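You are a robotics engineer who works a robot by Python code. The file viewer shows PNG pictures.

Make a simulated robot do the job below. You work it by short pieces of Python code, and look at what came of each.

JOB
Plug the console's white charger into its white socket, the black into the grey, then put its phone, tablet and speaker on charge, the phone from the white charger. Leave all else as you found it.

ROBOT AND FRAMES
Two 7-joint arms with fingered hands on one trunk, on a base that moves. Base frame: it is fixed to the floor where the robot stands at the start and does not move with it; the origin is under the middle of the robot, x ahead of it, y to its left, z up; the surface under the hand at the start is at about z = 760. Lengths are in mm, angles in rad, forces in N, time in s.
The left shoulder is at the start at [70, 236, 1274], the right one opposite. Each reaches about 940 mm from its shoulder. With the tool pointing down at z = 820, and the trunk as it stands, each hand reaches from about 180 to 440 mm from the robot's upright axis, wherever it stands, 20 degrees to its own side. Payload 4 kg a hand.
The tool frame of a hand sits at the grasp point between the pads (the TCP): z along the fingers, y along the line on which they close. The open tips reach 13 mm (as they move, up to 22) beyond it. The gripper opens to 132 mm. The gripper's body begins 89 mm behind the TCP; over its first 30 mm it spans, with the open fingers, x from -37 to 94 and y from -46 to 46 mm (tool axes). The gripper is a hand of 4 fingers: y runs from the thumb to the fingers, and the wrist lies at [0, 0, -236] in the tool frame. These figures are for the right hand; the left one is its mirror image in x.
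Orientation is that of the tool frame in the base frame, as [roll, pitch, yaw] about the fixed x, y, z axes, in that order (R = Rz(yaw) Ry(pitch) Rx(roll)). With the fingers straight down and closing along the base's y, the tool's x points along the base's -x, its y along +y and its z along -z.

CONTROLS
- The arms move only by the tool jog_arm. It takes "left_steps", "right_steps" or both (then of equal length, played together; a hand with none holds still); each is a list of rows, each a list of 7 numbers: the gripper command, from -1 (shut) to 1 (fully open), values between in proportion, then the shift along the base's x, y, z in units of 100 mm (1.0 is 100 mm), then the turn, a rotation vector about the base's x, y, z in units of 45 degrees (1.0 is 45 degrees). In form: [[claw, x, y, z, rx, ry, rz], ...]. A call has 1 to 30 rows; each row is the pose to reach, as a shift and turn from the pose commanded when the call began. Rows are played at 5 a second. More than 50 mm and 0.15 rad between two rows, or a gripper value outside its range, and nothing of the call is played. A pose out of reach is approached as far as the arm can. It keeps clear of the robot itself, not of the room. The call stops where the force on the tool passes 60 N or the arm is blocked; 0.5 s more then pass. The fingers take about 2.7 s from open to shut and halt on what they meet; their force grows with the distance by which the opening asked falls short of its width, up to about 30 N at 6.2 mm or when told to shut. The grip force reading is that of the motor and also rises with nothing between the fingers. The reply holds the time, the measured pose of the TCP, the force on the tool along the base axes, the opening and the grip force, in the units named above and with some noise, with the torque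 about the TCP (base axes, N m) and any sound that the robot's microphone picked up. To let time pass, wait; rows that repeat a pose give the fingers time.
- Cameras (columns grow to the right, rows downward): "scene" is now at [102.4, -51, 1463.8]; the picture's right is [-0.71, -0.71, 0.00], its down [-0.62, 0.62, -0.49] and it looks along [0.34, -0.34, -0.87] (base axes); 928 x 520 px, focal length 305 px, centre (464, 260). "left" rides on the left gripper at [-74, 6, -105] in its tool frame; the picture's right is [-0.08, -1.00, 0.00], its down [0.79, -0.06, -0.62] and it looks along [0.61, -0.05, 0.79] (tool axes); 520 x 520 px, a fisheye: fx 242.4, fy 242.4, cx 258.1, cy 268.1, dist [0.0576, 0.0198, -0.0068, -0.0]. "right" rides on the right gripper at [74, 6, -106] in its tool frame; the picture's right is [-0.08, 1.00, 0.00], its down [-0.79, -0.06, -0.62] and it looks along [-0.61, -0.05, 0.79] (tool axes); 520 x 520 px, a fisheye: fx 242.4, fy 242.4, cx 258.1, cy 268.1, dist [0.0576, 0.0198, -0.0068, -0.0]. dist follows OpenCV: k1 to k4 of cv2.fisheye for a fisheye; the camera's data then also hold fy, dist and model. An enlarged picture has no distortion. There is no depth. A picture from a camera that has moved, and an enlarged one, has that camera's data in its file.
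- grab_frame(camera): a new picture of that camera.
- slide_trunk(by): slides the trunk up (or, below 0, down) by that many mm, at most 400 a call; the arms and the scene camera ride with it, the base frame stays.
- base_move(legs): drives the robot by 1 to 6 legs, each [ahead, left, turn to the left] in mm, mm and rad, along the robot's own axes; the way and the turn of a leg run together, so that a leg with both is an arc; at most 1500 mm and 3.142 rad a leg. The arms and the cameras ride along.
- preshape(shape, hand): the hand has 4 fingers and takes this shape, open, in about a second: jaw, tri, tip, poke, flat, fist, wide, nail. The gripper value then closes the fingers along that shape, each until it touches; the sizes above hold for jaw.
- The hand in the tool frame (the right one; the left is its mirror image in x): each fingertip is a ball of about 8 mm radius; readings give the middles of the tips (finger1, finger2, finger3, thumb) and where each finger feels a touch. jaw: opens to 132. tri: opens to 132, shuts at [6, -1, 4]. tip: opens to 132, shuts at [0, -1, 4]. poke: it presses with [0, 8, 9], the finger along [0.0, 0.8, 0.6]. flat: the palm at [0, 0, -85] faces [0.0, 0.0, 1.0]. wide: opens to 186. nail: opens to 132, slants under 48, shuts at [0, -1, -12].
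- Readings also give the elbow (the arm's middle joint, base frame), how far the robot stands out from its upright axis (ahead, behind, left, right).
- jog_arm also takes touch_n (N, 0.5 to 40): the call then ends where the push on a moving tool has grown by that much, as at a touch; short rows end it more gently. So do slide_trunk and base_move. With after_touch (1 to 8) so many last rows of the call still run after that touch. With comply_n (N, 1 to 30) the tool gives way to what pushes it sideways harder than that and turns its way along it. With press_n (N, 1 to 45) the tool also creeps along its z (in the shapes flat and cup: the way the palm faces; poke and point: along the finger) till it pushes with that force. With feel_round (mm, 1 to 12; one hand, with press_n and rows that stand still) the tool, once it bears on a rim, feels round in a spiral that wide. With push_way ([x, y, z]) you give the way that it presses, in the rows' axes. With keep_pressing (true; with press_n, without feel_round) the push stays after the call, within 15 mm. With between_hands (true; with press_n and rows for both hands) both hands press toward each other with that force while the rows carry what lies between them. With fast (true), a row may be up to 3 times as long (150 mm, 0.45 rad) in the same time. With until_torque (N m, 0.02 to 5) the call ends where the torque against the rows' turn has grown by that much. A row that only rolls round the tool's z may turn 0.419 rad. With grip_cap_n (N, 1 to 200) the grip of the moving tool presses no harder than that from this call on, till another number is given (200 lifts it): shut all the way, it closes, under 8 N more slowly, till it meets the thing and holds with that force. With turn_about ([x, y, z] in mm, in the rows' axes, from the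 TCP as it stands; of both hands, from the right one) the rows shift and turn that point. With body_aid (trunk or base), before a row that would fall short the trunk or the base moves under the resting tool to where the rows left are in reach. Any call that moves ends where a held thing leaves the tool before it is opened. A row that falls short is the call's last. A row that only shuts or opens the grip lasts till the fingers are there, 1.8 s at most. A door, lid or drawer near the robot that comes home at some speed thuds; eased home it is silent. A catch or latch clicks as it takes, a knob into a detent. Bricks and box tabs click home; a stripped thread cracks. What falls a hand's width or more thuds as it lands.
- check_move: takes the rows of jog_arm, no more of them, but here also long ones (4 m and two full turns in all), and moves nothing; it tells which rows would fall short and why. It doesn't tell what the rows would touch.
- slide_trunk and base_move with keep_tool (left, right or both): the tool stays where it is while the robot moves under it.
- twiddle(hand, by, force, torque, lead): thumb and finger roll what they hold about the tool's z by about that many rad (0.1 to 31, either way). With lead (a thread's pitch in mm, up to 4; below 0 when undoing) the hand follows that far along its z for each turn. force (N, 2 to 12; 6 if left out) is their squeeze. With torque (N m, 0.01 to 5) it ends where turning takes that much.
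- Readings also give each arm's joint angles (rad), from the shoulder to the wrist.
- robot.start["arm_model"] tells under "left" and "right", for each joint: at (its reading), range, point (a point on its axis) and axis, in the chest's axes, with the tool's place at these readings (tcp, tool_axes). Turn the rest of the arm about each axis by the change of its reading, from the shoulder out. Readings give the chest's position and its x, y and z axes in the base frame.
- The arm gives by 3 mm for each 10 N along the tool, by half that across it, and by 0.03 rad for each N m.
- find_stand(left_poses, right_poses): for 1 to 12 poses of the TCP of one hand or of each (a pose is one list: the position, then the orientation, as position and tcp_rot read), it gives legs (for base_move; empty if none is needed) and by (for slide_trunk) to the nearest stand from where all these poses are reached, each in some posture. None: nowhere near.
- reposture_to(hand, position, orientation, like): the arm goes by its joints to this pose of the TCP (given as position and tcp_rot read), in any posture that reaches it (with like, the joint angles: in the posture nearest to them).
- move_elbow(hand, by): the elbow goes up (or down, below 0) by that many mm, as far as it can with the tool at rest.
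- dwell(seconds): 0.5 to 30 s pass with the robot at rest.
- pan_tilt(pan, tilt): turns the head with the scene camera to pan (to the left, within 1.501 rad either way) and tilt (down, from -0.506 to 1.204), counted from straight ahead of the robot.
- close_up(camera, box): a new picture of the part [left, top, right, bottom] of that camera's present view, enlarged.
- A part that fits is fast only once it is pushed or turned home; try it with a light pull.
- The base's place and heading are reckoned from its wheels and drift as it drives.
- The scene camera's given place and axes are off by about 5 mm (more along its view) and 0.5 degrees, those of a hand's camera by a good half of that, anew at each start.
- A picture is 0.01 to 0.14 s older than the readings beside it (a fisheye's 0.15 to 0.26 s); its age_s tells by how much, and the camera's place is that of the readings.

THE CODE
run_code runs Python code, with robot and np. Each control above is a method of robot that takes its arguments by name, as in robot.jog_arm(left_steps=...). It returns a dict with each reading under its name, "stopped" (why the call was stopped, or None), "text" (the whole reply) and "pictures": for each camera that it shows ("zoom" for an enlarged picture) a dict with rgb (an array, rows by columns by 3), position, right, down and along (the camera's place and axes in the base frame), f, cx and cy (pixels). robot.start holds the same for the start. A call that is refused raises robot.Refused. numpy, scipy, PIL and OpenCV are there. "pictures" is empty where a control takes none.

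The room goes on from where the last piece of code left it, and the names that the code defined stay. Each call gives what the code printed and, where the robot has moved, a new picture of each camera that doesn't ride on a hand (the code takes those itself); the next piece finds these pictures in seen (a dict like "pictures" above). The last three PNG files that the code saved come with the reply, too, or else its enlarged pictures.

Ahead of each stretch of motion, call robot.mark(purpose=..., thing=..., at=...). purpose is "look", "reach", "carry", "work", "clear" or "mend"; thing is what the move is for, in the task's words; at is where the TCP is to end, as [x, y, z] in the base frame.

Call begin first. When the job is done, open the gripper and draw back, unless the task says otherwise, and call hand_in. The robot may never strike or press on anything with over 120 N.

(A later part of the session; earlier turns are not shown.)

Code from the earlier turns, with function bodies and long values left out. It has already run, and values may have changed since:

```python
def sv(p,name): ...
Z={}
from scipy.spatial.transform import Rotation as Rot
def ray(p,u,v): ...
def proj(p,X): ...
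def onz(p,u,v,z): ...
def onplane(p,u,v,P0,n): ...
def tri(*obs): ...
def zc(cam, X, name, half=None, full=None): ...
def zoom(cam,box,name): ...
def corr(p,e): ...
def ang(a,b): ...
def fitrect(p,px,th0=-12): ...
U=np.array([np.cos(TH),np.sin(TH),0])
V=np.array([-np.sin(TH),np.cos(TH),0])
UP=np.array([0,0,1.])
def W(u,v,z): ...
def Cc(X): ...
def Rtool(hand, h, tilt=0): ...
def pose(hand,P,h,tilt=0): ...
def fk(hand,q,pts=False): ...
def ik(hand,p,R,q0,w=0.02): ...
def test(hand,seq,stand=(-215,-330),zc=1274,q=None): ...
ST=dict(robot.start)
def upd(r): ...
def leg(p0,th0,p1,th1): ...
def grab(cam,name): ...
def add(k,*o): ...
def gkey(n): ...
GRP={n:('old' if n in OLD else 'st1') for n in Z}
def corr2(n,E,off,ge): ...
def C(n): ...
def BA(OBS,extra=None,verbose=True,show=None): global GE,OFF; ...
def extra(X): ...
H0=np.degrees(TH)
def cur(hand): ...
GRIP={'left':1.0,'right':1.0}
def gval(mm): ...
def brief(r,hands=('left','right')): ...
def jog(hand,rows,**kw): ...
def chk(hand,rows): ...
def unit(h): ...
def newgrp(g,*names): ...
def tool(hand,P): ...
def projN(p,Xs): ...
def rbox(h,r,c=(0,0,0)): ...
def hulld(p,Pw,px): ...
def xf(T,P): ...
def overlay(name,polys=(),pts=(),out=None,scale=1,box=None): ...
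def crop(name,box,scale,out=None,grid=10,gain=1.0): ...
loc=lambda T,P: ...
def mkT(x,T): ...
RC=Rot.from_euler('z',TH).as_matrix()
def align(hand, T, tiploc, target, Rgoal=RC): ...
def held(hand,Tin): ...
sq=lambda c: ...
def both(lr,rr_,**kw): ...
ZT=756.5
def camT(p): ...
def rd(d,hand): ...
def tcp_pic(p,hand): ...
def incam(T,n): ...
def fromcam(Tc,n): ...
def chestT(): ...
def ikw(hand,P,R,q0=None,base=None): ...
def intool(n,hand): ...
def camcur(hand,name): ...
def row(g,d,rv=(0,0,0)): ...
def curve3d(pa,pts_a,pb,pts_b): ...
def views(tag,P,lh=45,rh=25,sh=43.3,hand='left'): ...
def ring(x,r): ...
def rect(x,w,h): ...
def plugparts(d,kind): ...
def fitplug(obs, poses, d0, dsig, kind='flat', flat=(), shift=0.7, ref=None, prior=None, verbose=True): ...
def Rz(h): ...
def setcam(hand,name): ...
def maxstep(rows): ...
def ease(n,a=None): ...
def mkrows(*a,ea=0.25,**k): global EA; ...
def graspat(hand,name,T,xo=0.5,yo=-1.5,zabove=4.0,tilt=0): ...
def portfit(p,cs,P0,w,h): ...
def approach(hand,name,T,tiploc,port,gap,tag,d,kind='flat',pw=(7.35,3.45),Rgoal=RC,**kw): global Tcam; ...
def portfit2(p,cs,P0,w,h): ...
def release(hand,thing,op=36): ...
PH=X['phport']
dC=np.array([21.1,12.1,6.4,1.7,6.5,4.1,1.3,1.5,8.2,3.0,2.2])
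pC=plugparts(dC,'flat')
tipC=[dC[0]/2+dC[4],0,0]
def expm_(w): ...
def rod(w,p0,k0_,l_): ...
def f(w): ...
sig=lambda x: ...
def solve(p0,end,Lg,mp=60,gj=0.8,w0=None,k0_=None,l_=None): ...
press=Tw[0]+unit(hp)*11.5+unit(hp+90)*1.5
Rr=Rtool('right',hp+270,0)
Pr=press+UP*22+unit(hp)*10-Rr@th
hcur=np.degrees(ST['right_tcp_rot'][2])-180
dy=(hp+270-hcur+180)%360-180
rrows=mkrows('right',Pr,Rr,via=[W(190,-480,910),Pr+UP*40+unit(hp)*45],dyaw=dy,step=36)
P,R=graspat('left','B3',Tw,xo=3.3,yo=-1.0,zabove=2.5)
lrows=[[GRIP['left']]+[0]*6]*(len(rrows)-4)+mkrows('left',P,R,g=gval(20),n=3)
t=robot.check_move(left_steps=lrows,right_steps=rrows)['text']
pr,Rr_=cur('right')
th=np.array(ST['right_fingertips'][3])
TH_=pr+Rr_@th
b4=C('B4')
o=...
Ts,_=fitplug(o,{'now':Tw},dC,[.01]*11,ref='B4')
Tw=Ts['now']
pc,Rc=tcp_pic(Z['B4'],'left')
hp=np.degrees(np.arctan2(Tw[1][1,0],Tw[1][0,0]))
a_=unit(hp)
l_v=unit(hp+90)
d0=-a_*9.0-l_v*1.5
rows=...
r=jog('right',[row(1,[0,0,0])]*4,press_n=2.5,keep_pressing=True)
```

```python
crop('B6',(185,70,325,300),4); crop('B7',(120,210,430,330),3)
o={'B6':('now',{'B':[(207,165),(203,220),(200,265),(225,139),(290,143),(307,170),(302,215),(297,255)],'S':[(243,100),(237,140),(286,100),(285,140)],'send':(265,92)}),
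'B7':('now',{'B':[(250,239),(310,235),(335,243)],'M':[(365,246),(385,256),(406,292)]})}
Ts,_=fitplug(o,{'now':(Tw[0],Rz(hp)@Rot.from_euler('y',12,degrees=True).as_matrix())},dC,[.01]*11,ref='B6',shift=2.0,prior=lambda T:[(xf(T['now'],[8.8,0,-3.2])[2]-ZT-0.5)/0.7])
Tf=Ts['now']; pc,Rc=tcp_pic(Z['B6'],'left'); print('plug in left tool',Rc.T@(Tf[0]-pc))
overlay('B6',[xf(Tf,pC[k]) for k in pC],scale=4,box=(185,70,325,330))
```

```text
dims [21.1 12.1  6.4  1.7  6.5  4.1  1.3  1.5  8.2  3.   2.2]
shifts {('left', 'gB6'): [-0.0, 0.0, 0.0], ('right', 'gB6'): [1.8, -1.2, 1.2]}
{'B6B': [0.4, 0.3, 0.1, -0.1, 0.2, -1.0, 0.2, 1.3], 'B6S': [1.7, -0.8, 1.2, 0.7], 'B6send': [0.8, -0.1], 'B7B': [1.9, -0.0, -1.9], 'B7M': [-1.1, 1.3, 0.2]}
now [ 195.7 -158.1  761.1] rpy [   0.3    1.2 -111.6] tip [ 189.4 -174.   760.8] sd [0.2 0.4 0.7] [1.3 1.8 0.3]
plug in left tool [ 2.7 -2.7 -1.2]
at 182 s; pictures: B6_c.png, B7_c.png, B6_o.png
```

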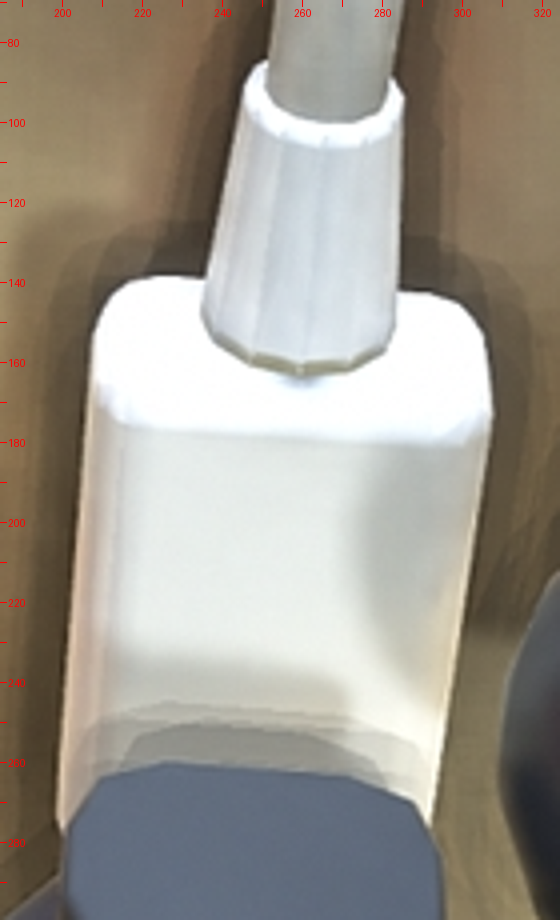

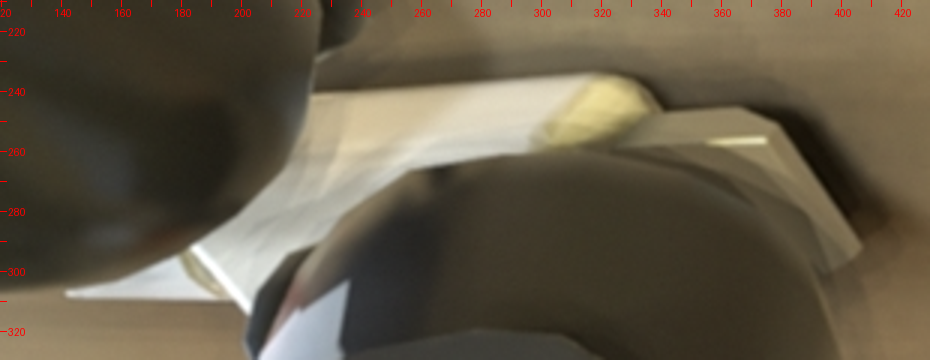

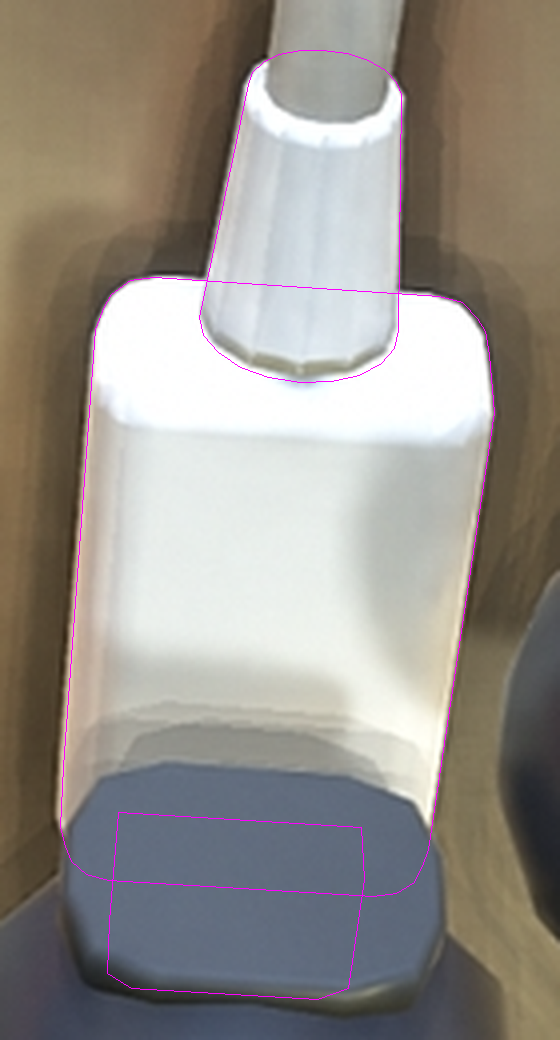

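```python
import inspect
for h in('left','right'):
    p,R=cur(h); print(h,Cc(p),Rot.from_matrix(RC.T@R).as_euler('xyz',degrees=True),ST[h+'_opening'],ST[h+'_fingertips'])
views('B7',Tf[0],lh=45,rh=30,sh=43.3)
```

```text
left [ 194.  -154.   760.1] [ 180.    -0.2 -112.4] 19.0 [[-22.7, 100.8, -10.2], [0.1, 18.0, -10.5], [22.8, 102.2, -11.9], [-0.3, -18.9, -13.3]]
right [ 149.8 -263.3  756.5] [-179.5   -0.2  -23.1] 185.7 [[22.8, 103.1, -13.8], [0.3, 102.8, -12.9], [-23.3, 102.0, -12.0], [0.2, -102.8, -17.0]]
B7L 5.65 times; it has an f, cx and cy of its own (520, 520, 3)
B7R 5.48 times; it has an f, cx and cy of its own (520, 520, 3)
B7S 5.98 times; it has an f, cx and cy of its own (520, 928, 3)
at 182 s; pictures: B7L.png, B7R.png, B7S.png
```

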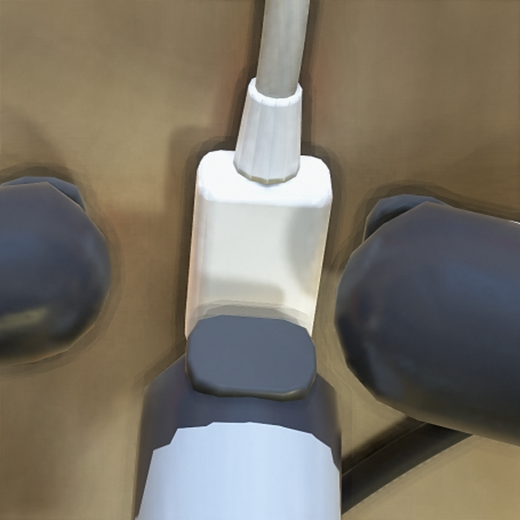

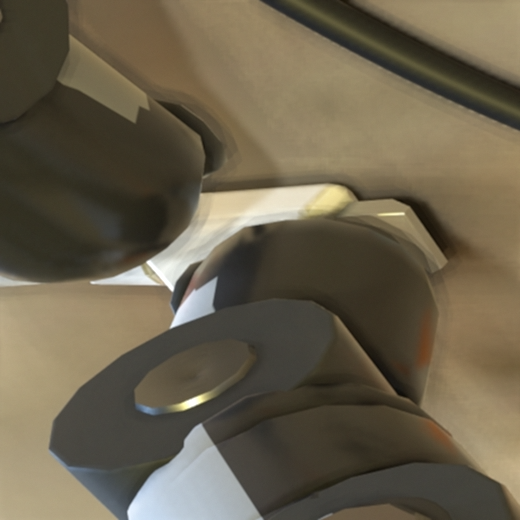

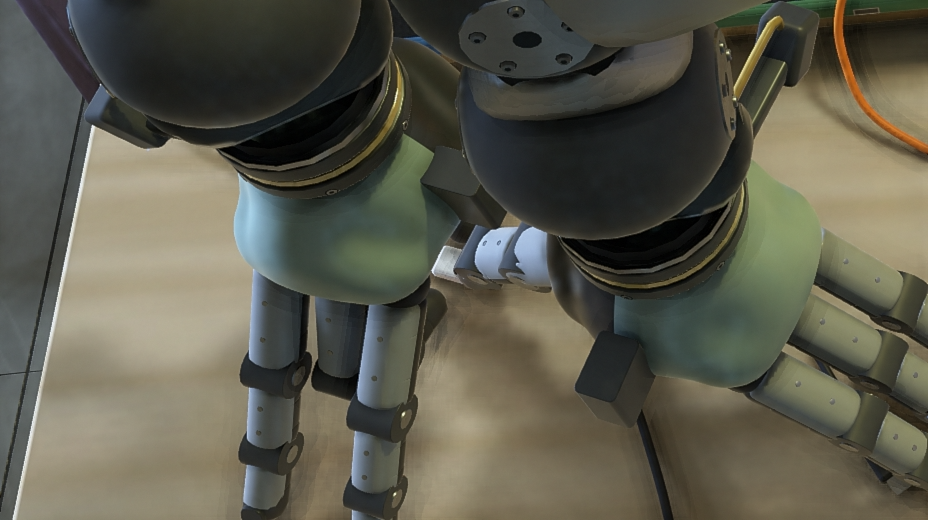

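```python
p,R=cur('left'); dy=-R[:,1]*1.5
robot.mark(purpose='reach',thing="white cable's USB-C plug",at=list(map(float,p+dy-UP*3)))
g=GRIP['left']
r=jog('left',[row(g,dy-UP*1.0)]*5,press_n=3)
r=jog('left',[row(-1,[0,0,0])]*2,grip_cap_n=5,press_n=3)
print(r['text'])
views('B8',Tf[0],lh=45,rh=30,sh=0)
```

```text
t 183.6 stopped: None
left pos [ 496.6 -292.1  756.9] uvz [ 195.2 -153.2  756.9] rot [3.139, -0.002, -2.17] F(uvz) [-0.   0.6  4.1] T [0.03, 0.06, -0.03] open 20.4 gf 0.0 
  q [1.419, 0.857, -2.094, 1.997, -1.012, -0.342, -0.796] tips [[-22.7, 100.8, -10.2], [0.1, 18.0, -10.5], [22.8, 102.2, -11.9], [-0.3, -18.9, -13.3]]
  base [51.1, -415.1, -0.31] chest [55.0, -413.1, 1272.2]
   left_mean force : [-0.04, 0.48, 2.29]
   left_touch : [[-23.3, 101.3, -2.8], [0.0, 15.2, -1.8], None, [-0.3, -18.9, -3.6]]
   right_mean force : [-0.3, -0.39, 1.85]
   right_still pressing with : 2.5
   right_touch : [None, None, None, [-0.2, -105.0, -9.4]]
   left joints allow a turn about the tool's z of : [2.269, -3.84]
t 184.5 stopped: None
left pos [ 496.5 -292.3  757. ] uvz [ 195.1 -153.5  757. ] rot [3.139, -0.002, -2.17] F(uvz) [-0.2 -0.5  1.8] T [0.06, 0.06, 0.03] open 9.9 gf 5.3 
  q [1.419, 0.857, -2.094, 1.997, -1.011, -0.342, -0.796] tips [[-22.7, 100.8, -10.2], [0.6, 11.0, -10.9], [22.8, 102.2, -11.9], [-0.2, -16.8, -12.9]]
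  base [51.1, -415.1, -0.31] chest [54.9, -413.2, 1272.2]
   left_mean force : [0.28, 0.13, 3.51]
   left_touch : [[-23.4, 101.5, -2.7], [-0.2, 8.1, -7.2], None, [0.5, -11.2, -6.8]]
   right_mean force : [0.14, -0.2, 1.99]
   right_still pressing with : 2.5
   right_touch : [None, None, None, [-0.9, -105.8, -9.4]]
   left joints allow a turn about the tool's z of : [2.269, -3.84]
t: 184.5
left_position: [496.5, -292.3, 757.0]
left_tcp_rot: [3.139, -0.002, -2.17]
left_force: [-0.3, -0.4, 1.8]
left_mean force: [0.28, 0.13, 3.51]
left_torque: [0.06, 0.06, 0.03]
left_opening: 9.9
left_grasp_force: 5.3
left_shape: nail
left_fingertips: [[-22.7, 100.8, -10.2], [0.6, 11.0, -10.9], [22.8, 102.2, -11.9], [-0.2, -16.8, -12.9]]
left_touch: [[-23.4, 101.5, -2.7], [-0.2, 8.1, -7.2], -, [0.5, -11.2, -6.8]]
left_joint angles: [1.419, 0.857, -2.094, 1.997, -1.011, -0.342, -0.796]
left_elbow: [493.5, -51.8, 1219.4]
right_position: [429.4, -390.4, 756.7]
right_tcp_rot: [-3.131, -0.004, -0.61]
right_force: [-0.3, -0.2, 1.6]
right_mean force: [0.14, -0.2, 1.99]
right_still pressing with: 2.5
right_torque: [0.24, -0.14, 0.03]
right_opening: 185.3
right_grasp_force: 0.1
right_shape: wide
right_fingertips: [[22.8, 103.1, -13.8], [0.3, 102.8, -12.9], [-23.3, 102.0, -12.0], [0.3, -102.3, -16.6]]
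right_touch: [-, -, -, [-0.9, -105.8, -9.4]]
right_joint angles: [1.365, -0.262, -2.03, 1.449, -1.14, -0.159, -1.114]
right_elbow: [386.5, -645.6, 1190.9]
left joints allow a turn about the tool's z of: [2.269, -3.84]
trunk travel left (down, up): [-752.0, 188.0]
robot x, y, heading: [51.1, -415.1, -0.31]
stands out: [476.0, 288.0, 562.0, 304.0]
chest position: [54.9, -413.2, 1272.2]
chest axes: [[0.9531, -0.3025, -0.0029], [0.3025, 0.9531, -0.0015], [0.0032, 0.0006, 1.0]]
head pan, tilt: [-0.002, 1.002]
B8L 5.66 times; it has an f, cx and cy of its own (520, 520, 3)
B8R 5.50 times; it has an f, cx and cy of its own (520, 520, 3)
at 184 s; pictures: scene, B8L.png, B8R.png
```

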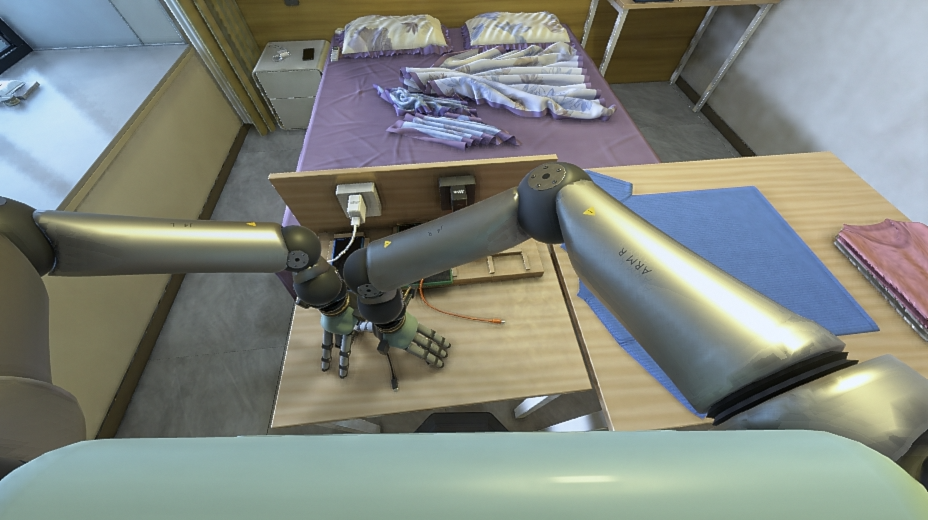

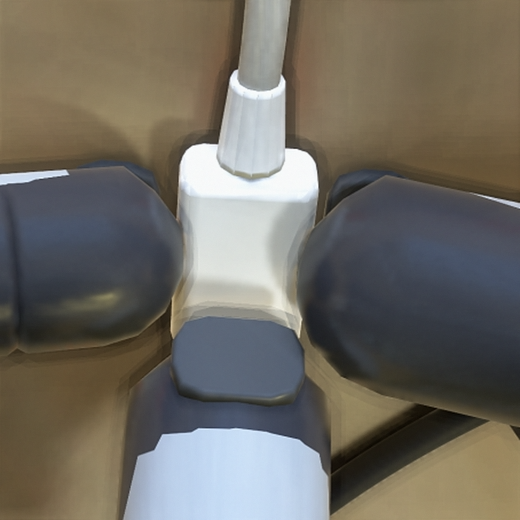

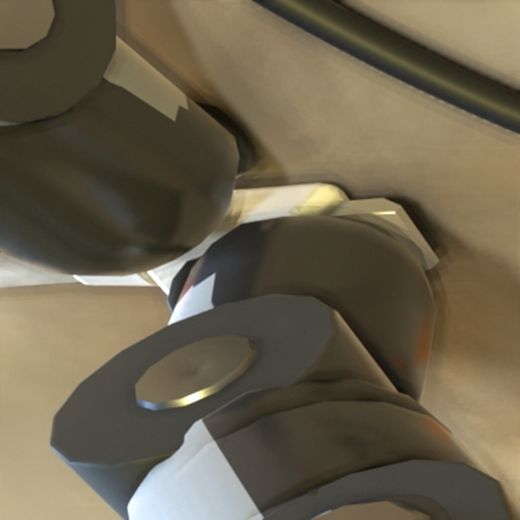

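```python
r=jog('left',[row(-1,[0,0,0])]*4,grip_cap_n=12,press_n=9)
views('B9',Tf[0],lh=45,rh=30,sh=0)
```

```text
t 185.8 stopped: None
left pos [ 496.1 -291.6  757.4] uvz [ 194.6 -152.9  757.4] rot [3.117, -0.003, -2.169] F(uvz) [-0.1  0.2 10.3] T [0.5, 0.72, 0.04] open 7.2 gf 11.9 
  q [1.422, 0.845, -2.091, 1.981, -1.03, -0.314, -0.789] tips [[-23.1, 96.1, -6.0], [0.2, 9.4, -10.6], [23.8, 95.7, -5.6], [0.5, -14.1, -12.7]]
  base [51.0, -415.1, -0.31] chest [52.3, -414.4, 1273.0]
   left_mean force : [-0.65, 0.45, 8.49]
   left_touch : [[-22.1, 96.3, -1.1], [-0.3, 5.0, -7.4], [22.7, 96.0, 0.1], [1.7, -7.8, -7.9]]
   right_mean force : [-0.58, 0.39, 2.22]
   right_still pressing with : 2.5
   right_touch : [None, None, None, [0.7, -107.4, -10.2]]
   left joints allow a turn about the tool's z of : [2.269, -3.84]
B9L 5.65 times; it has an f, cx and cy of its own (520, 520, 3)
B9R 5.48 times; it has an f, cx and cy of its own (520, 520, 3)
at 186 s; pictures: scene, B9L.png, B9R.png
```

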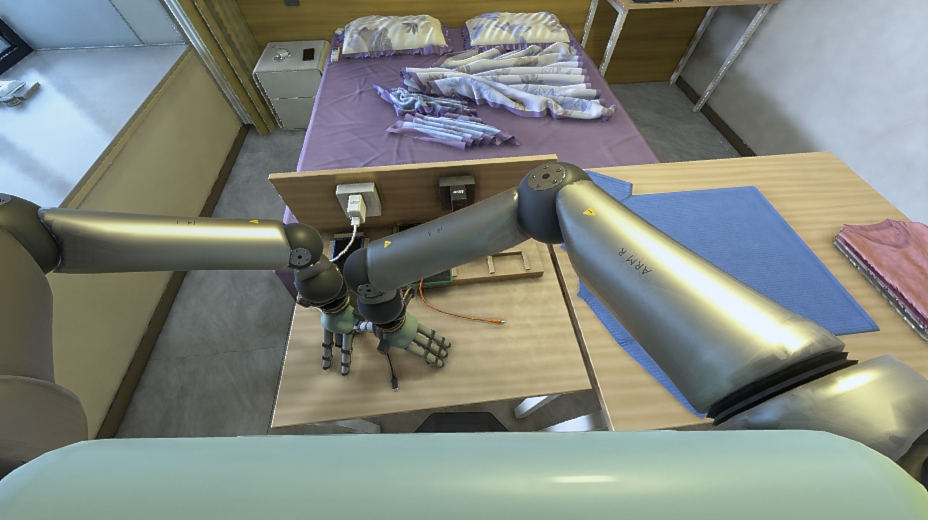

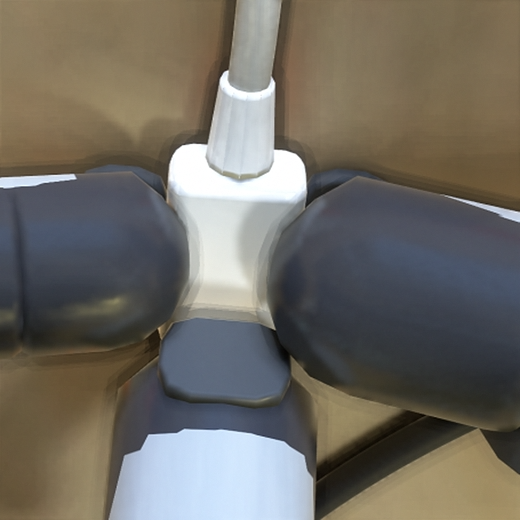

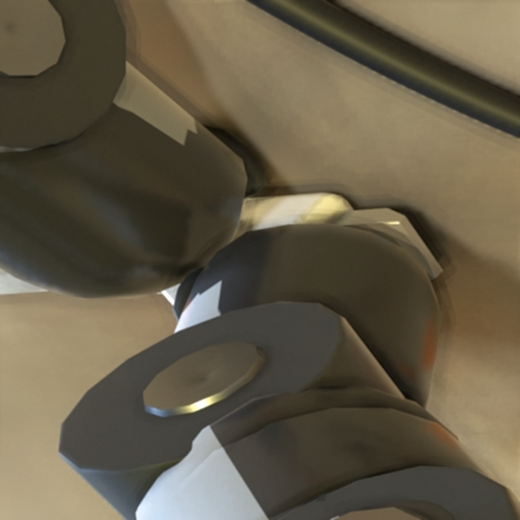

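```python
p,R=cur('right')
P=W(95,-345,825); R1=Rtool('right',H0+175)
robot.mark(purpose='clear',thing="white cable's USB-C plug",at=list(map(float,P)))
away=R[:,1].copy(); away[2]=0
rows=mkrows('right',P,R1,via=[p+UP*8+away*4,p+UP*28+away*22],g=1.0,n=8)
print(np.round(rows,2)); chk('right',rows)
```

```text
[[ 1.  -0.  -0.   0.1 -0.   0.   0. ]
 [ 1.  -0.1 -0.1  0.2 -0.   0.   0.1]
 [ 1.  -0.1 -0.2  0.3 -0.   0.   0.1]
 [ 1.  -0.3 -0.3  0.4 -0.   0.   0.2]
 [ 1.  -0.4 -0.4  0.5 -0.   0.   0.3]
 [ 1.  -0.5 -0.6  0.6 -0.   0.   0.3]
 [ 1.  -0.7 -0.7  0.7 -0.   0.   0.4]
 [ 1.  -0.7 -0.7  0.7 -0.   0.   0.4]]
every row is in reach
right fingertips at the last pose, as now bent (base frame): [[352.0, -565.0, 838.0], [330.0, -558.0, 838.0], [308.0, -550.0, 837.0], [390.0, -361.0, 840.0]]
at 186 s; pictures: scene
```

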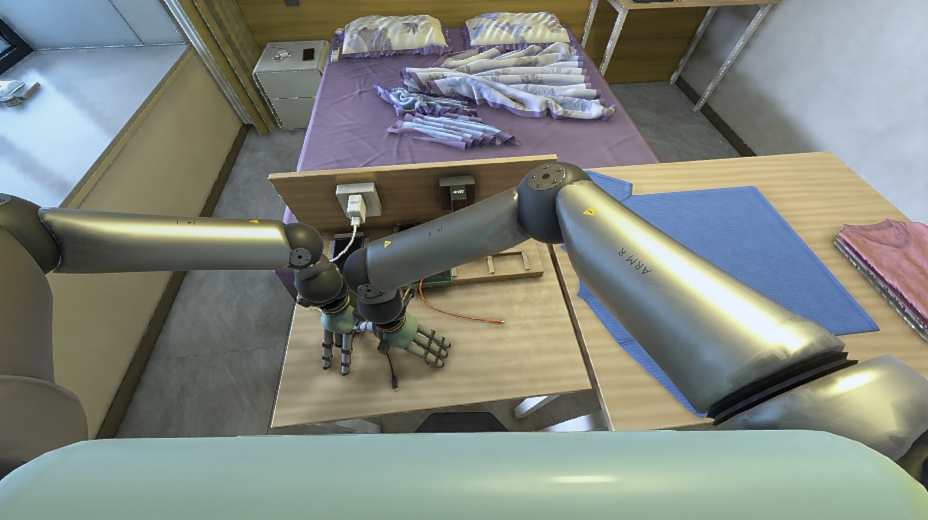

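```python
r=jog('right',rows)
views('B10',Tf[0],lh=45,rh=0,sh=43.3)
```

```text
t 187.8 stopped: None
right pos [ 359.2 -458.6  822.1] uvz [  95.1 -344.5  822.1] rot [3.134, 0.004, -0.293] F(uvz) [-0.   0.5  0. ] T [0.0, 0.04, 0.0] open 185.8 gf 0.0 
  q [1.522, -0.061, -1.984, 1.946, -1.21, -0.188, -1.173] tips [[22.8, 103.1, -13.8], [0.3, 102.8, -12.9], [-23.3, 102.0, -12.0], [-0.3, -102.0, -17.3]]
  base [51.1, -415.1, -0.31] chest [52.4, -414.7, 1273.0]
   left_touch : [[-23.0, 97.1, -0.9], [0.1, 4.8, -9.0], [23.3, 95.4, -1.0], [-0.2, -6.2, -10.2]]
   right joints allow a turn about the tool's z of : [4.189, -1.92]
B10L 5.65 times; it has an f, cx and cy of its own (520, 520, 3)
B10S 5.98 times; it has an f, cx and cy of its own (520, 928, 3)
at 188 s; pictures: scene, B10L.png, B10S.png
```

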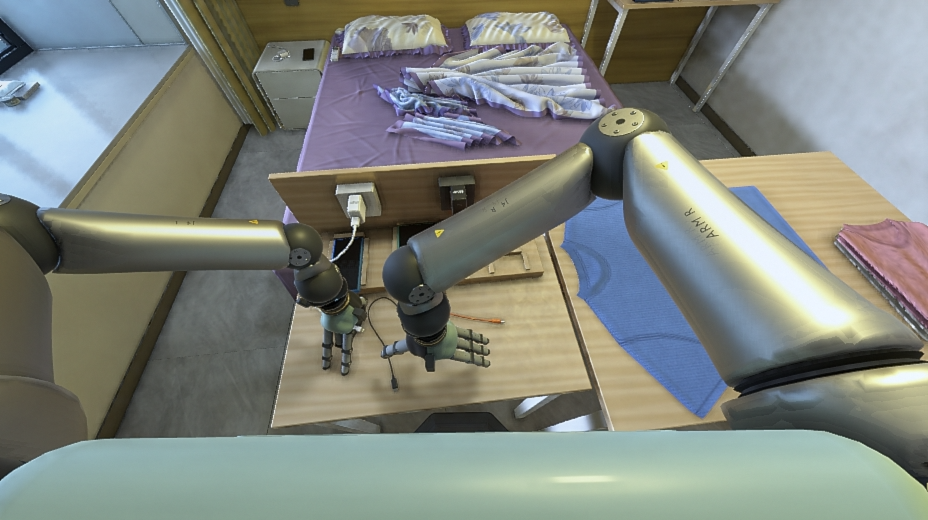

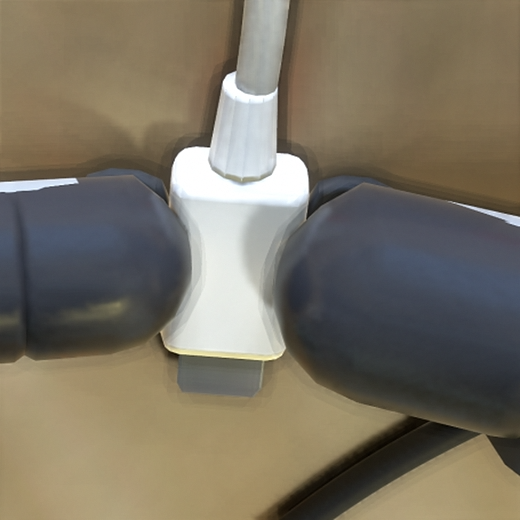

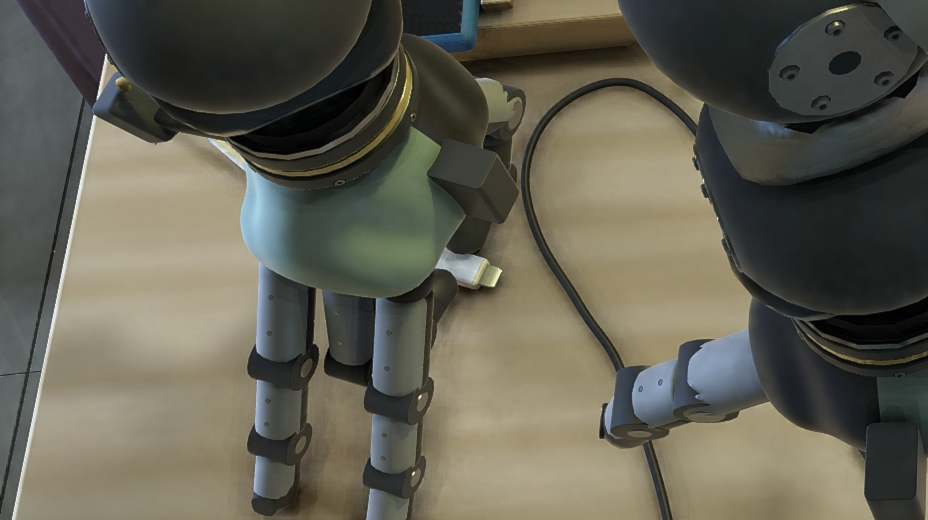

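```python
p,R=cur('left')
robot.mark(purpose='carry',thing="white cable's USB-C plug",at=list(map(float,PH-U*14)))
r=jog('left',[row(-1,UP*z) for z in(4,10,17,24)])
p,R=cur('left')
views('B11',p+R[:,0]*2.7-R[:,2]*3,lh=45,rh=0,sh=43.3)
```

```text
t 189.7 stopped: None
left pos [ 496.4 -294.7  778.1] uvz [ 195.5 -155.8  778.1] rot [-3.141, -0.005, -2.168] F(uvz) [-0.6 -0.1 -0.2] T [-0.03, 0.01, 0.01] open 4.8 gf 11.8 
  q [1.457, 0.878, -2.075, 2.044, -1.059, -0.325, -0.763] tips [[-22.8, 84.3, 1.9], [-0.6, 10.3, -11.3], [23.1, 80.8, 2.1], [0.3, -14.2, -12.1]]
  base [51.1, -415.1, -0.31] chest [54.6, -413.7, 1272.1]
   left_touch : [None, [0.1, 5.5, -3.8], None, [0.2, -7.9, -3.4]]
   left joints allow a turn about the tool's z of : [2.269, -3.84]
B11L 5.66 times; it has an f, cx and cy of its own (520, 520, 3)
B11S 5.98 times; it has an f, cx and cy of its own (520, 928, 3)
at 190 s; pictures: scene, B11L.png, B11S.png
```

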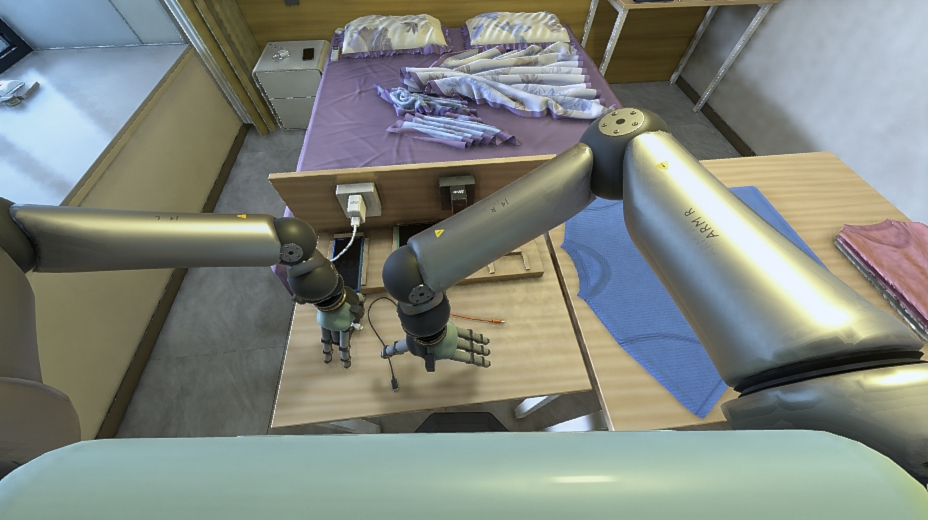

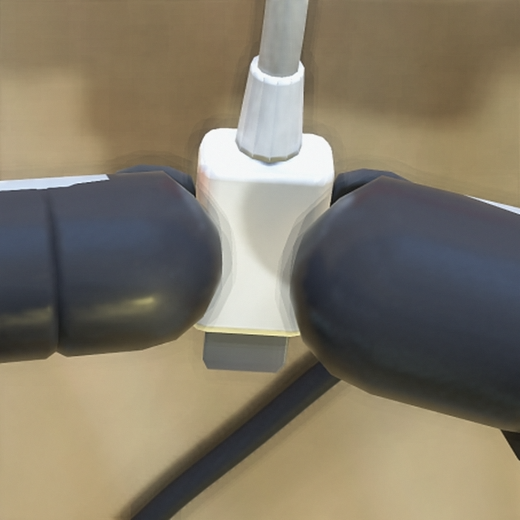

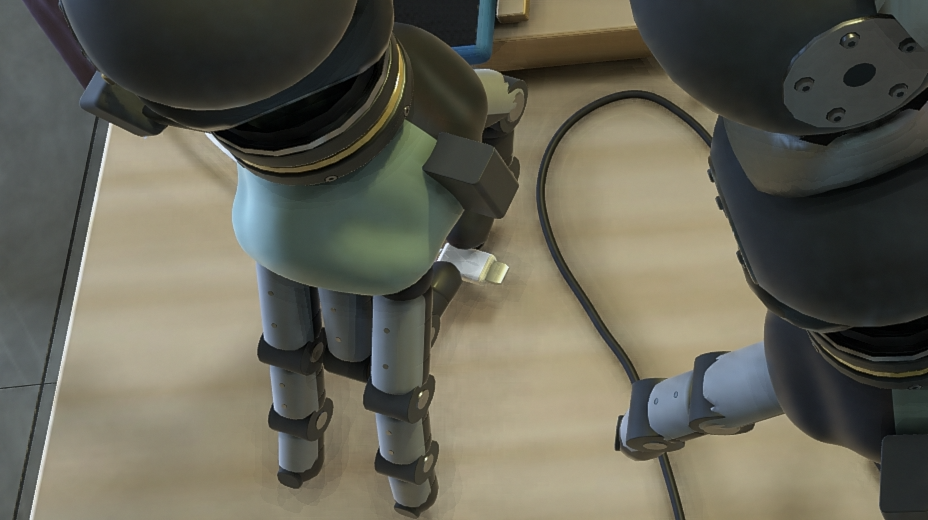

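```python
crop('B11L',(160,40,380,400),3,out='c1.png',grid=10)
crop('B11S',(420,220,530,310),8,out='c2.png',grid=5)
```

```text
at 190 s; pictures: c1.png, c2.png
```

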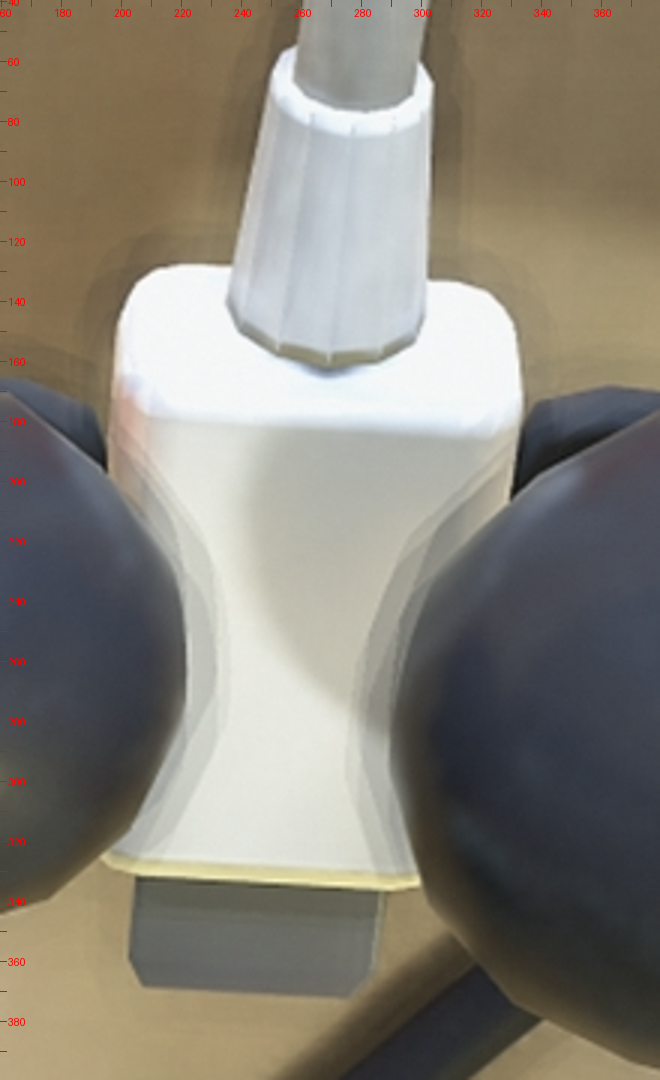

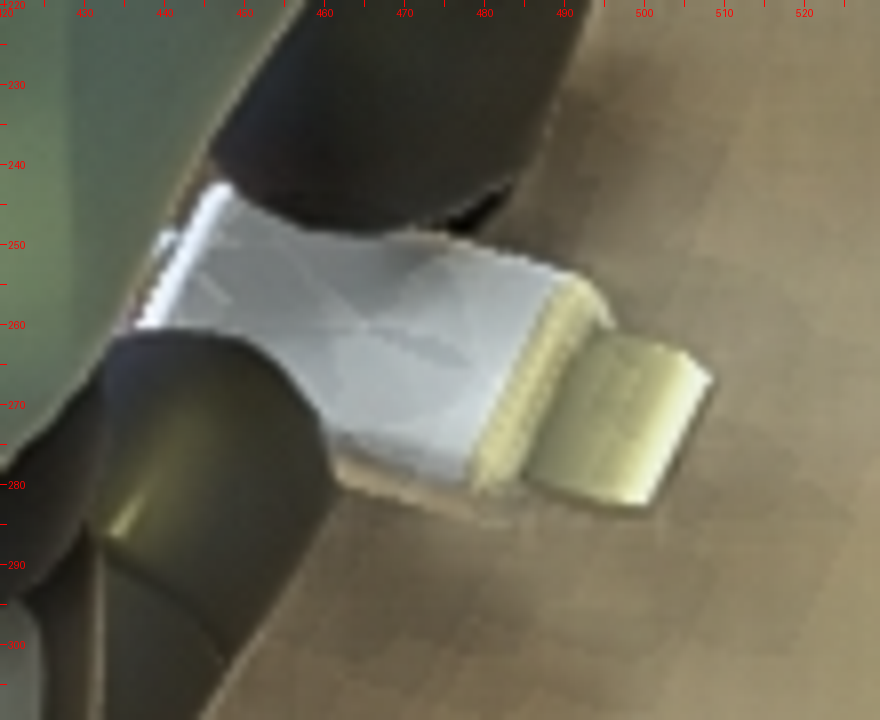

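```python
def c2p(pts,box,scale): return [((x+0.0)/scale+box[0]-0.5,(y+0.0)/scale+box[1]-0.5) for x,y in pts]
bL=(160,40); bS=(420,220)
oL={'B':c2p([(200,265),(150,271),(121,310),(113,380),(108,455),(450,281),(495,293),(518,340),(523,400),(513,490),(130,873),(250,882),(390,891)],bL,3),
    'M':c2p([(134,900),(129,955),(143,985),(250,992),(347,997),(375,972),(384,905)],bL,3),
    'S':c2p([(272,80),(252,180),(229,295),(434,90),(431,200),(426,310),(285,55),(425,68)],bL,3)}
oS={'B':c2p([(460,238),(520,255),(575,275),(605,305),(350,490),(420,510),(490,527)],bS,8),
    'M':c2p([(640,338),(688,352),(716,378),(685,440),(648,508),(605,505),(550,494)],bS,8)}
p,R=cur('left')
T0=(p+R[:,0]*2.7-R[:,1]*2-R[:,2]*1.5, Rot.from_euler('z',H0-112,degrees=True).as_matrix())
Ts,d_=fitplug({'B11L':('a',oL),'B11S':('a',oS)},{'a':T0},dC,[.01]*11,ref='B11L')
Tw=Ts['a']; parts=plugparts(dC,'flat')
overlay('B11L',[xf(Tw,parts[k]) for k in parts],scale=2,out='o1.png')
overlay('B11S',[xf(Tw,parts[k]) for k in parts],scale=8,box=(420,220,530,310),out='o2.png')
pp,RR=tcp_pic(Z['B11L'],'left'); print('in tool',RR.T@(Tw[0]-pp),Rot.from_matrix(np.diag([1,-1,-1])@RR.T@Tw[1]).as_euler('xyz',degrees=True))
print(tipC,Cc(PH))
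```

```text
dims [21.1 12.1  6.4  1.7  6.5  4.1  1.3  1.5  8.2  3.   2.2]
shifts {('left', 'gB11'): [0.0, -0.0, 0.0], ('scene', 'gB11'): [-0.5, 0.8, -0.0]}
{'B11LB': [-0.0, -0.1, 0.3, 0.4, 0.1, 0.3, 0.3, -0.2, -0.5, 0.7, -1.0, -0.5, -0.3], 'B11LM': [-0.8, -0.0, 1.3, -0.0, 0.5, -0.2, -0.4], 'B11LS': [0.7, 0.1, -0.5, 0.9, 0.6, -0.4, -0.9, -0.7], 'B11SB': [0.1, 0.2, -0.3, -0.3, 1.0, 0.8, 0.5], 'B11SM': [-0.4, -0.1, 0.7, -0.4, -0.2, -1.2, -0.6]}
a [ 194.5 -158.2  778.2] rpy [  -0.5    1.3 -112.3] tip [ 188.1 -173.9  777.8] sd [0.2 0.3 0.5] [0.6 0.9 0.1]
in tool [ 2.9 -1.2 -0.4] [-0.6  1.4  0.2]
[np.float64(17.05), 0, 0] [ 276.9 -125.9  791.8]
at 190 s; pictures: o1.png, o2.png
```

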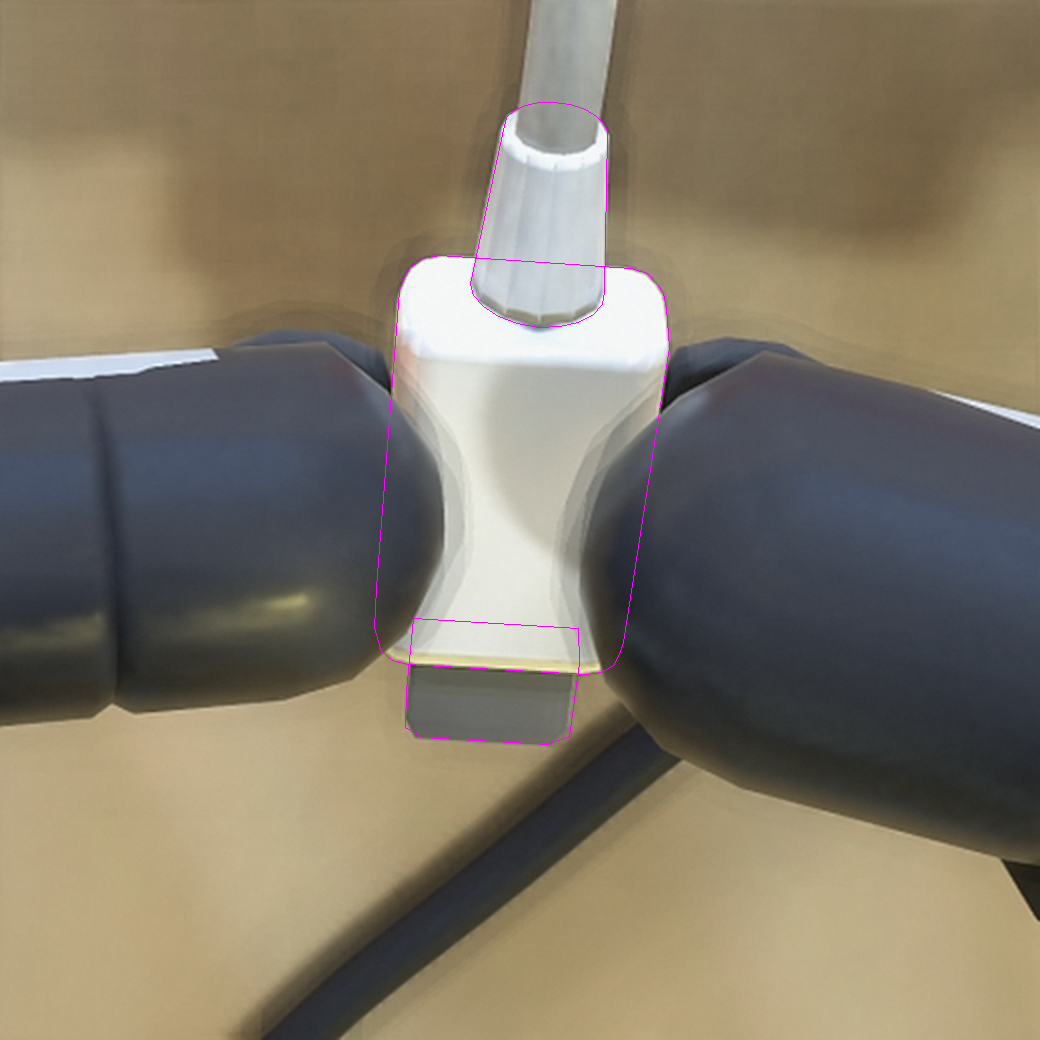

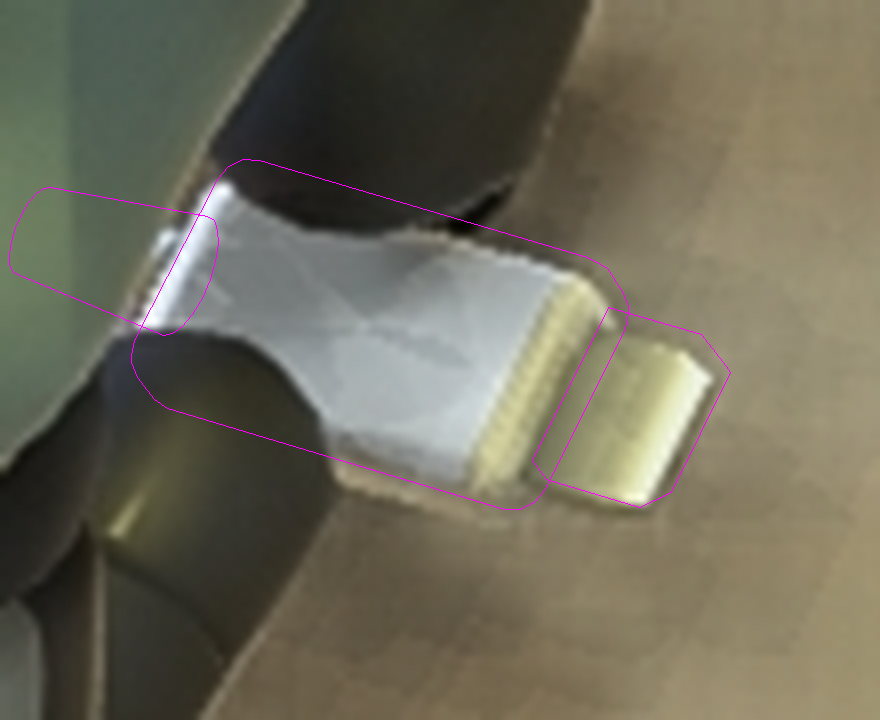

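```python
setcam('left','B11L'); Tcam=incam(Tw,'B11L')
P,R=align('left',Tw,tipC,PH-U*10)
p,R0=cur('left')
print(Cc(P),Rot.from_matrix(RC.T@R).as_euler('xyz',degrees=True))
rows=mkrows('left',P,R,via=[W(208,-138,786)],n=20,rspan=(0,0.85))
print(maxstep(rows)); print(np.round(rows,2)); chk('left',rows)
grab('left','B11Lf2'); zoom('scene',[270,170,470,340],'B11S2')
```

```text
[ 246.9 -127.1  791.3] [-179.4   -1.4   -0.2]
(np.float64(4.508922168916625), 0.15369296431855325)
[[-1.   0.   0.   0.  -0.  -0.   0. ]
 [-1.   0.   0.   0.  -0.  -0.   0.1]
 [-1.   0.   0.   0.  -0.  -0.   0.2]
 [-1.   0.   0.1  0.  -0.  -0.   0.3]
 [-1.   0.1  0.1  0.  -0.  -0.   0.5]
 [-1.   0.1  0.1  0.1 -0.  -0.   0.7]
 [-1.   0.1  0.1  0.1 -0.  -0.   0.9]
 [-1.   0.2  0.1  0.1 -0.  -0.   1.1]
 [-1.   0.2  0.1  0.1 -0.  -0.   1.3]
 [-1.   0.2  0.1  0.1 -0.  -0.   1.5]
 [-1.   0.3  0.1  0.1 -0.  -0.   1.7]
 [-1.   0.3  0.2  0.1 -0.  -0.   1.9]
 [-1.   0.4  0.2  0.1 -0.  -0.   2. ]
 [-1.   0.4  0.2  0.1 -0.  -0.   2.2]
 [-1.   0.5  0.2  0.1 -0.  -0.   2.5]
 [-1.   0.5  0.2  0.1 -0.  -0.   2.5]
 [-1.   0.5  0.2  0.1 -0.  -0.   2.5]
 [-1.   0.6  0.2  0.1 -0.  -0.   2.5]
 [-1.   0.6  0.2  0.1 -0.  -0.   2.5]
 [-1.   0.6  0.2  0.1 -0.  -0.   2.5]]
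every row is in reach
left fingertips at the last pose, as now bent (base frame): [[513.0, -355.0, 788.0], [551.0, -287.0, 802.0], [559.0, -361.0, 789.0], [556.0, -264.0, 804.0]]
B11S2 3.06 times; it has an f, cx and cy of its own (520, 928, 3)
at 190 s; pictures: scene, B11Lf2.png, B11S2.png
```

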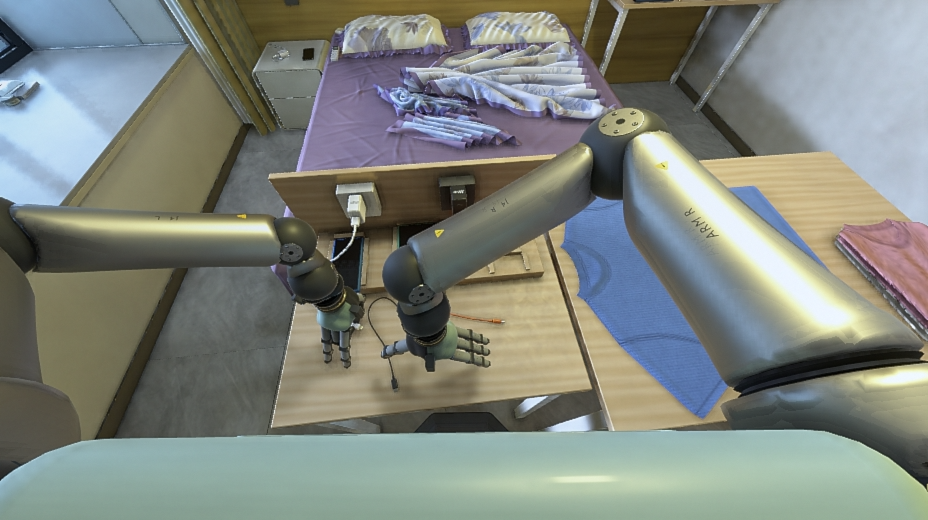

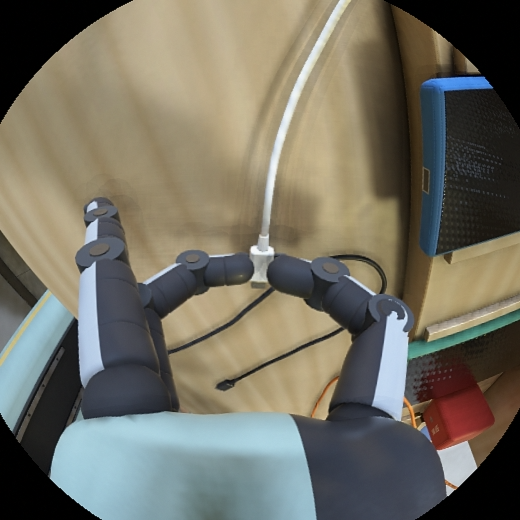

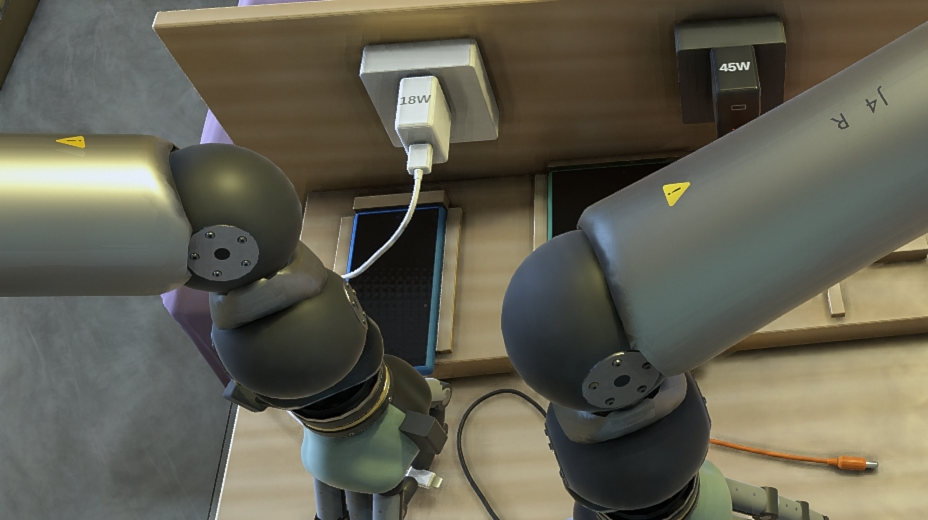

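```python
rows=mkrows('left',P,R,via=[W(208,-138,786)],n=21,rspan=(0,0.92))
print(maxstep(rows))
r=jog('left',rows)
views('B12',PH-U*14,lh=45,rh=0,sh=43.3)
T2=fromcam(Tcam,'B12L'); print('tip',Cc(xf(T2,tipC)),Rot.from_matrix(RC.T@T2[1]).as_euler('xyz',degrees=True))
overlay('B12L',[xf(T2,parts[k]) for k in parts]+[[PH+V*a*5.3+UP*b*2.5 for a in(1,-1) for b in(1,-1)]],scale=2,out='o1.png')
```

```text
(np.float64(4.302865484795302), 0.13523708040452403)
t 194.1 stopped: None
left pos [ 552.6 -277.4  790.9] uvz [ 247.  -127.3  790.9] rot [-3.135, -0.021, -0.213] F(uvz) [-0.1 -0.   0.6] T [0.01, 0.0, -0.02] open 4.8 gf 12.0 
  q [1.358, 0.948, -1.854, 1.916, -1.169, -0.293, 1.028] tips [[-22.8, 84.3, 1.9], [-0.6, 10.3, -11.3], [23.1, 77.6, 3.2], [0.3, -14.2, -12.1]]
  base [51.1, -415.1, -0.31] chest [52.9, -415.0, 1272.6]
   left_touch : [None, [-0.4, 5.9, -3.9], None, [-0.3, -7.6, -4.3]]
   left joints allow a turn about the tool's z of : [4.189, -1.92]
B12L 5.62 times; it has an f, cx and cy of its own (520, 520, 3)
B12S 5.98 times; it has an f, cx and cy of its own (520, 928, 3)
tip [ 265.1 -125.6  791.4] [-0.3  0.2 -0.1]
at 194 s; pictures: scene, B12L.png, B12S.png, o1.png
```

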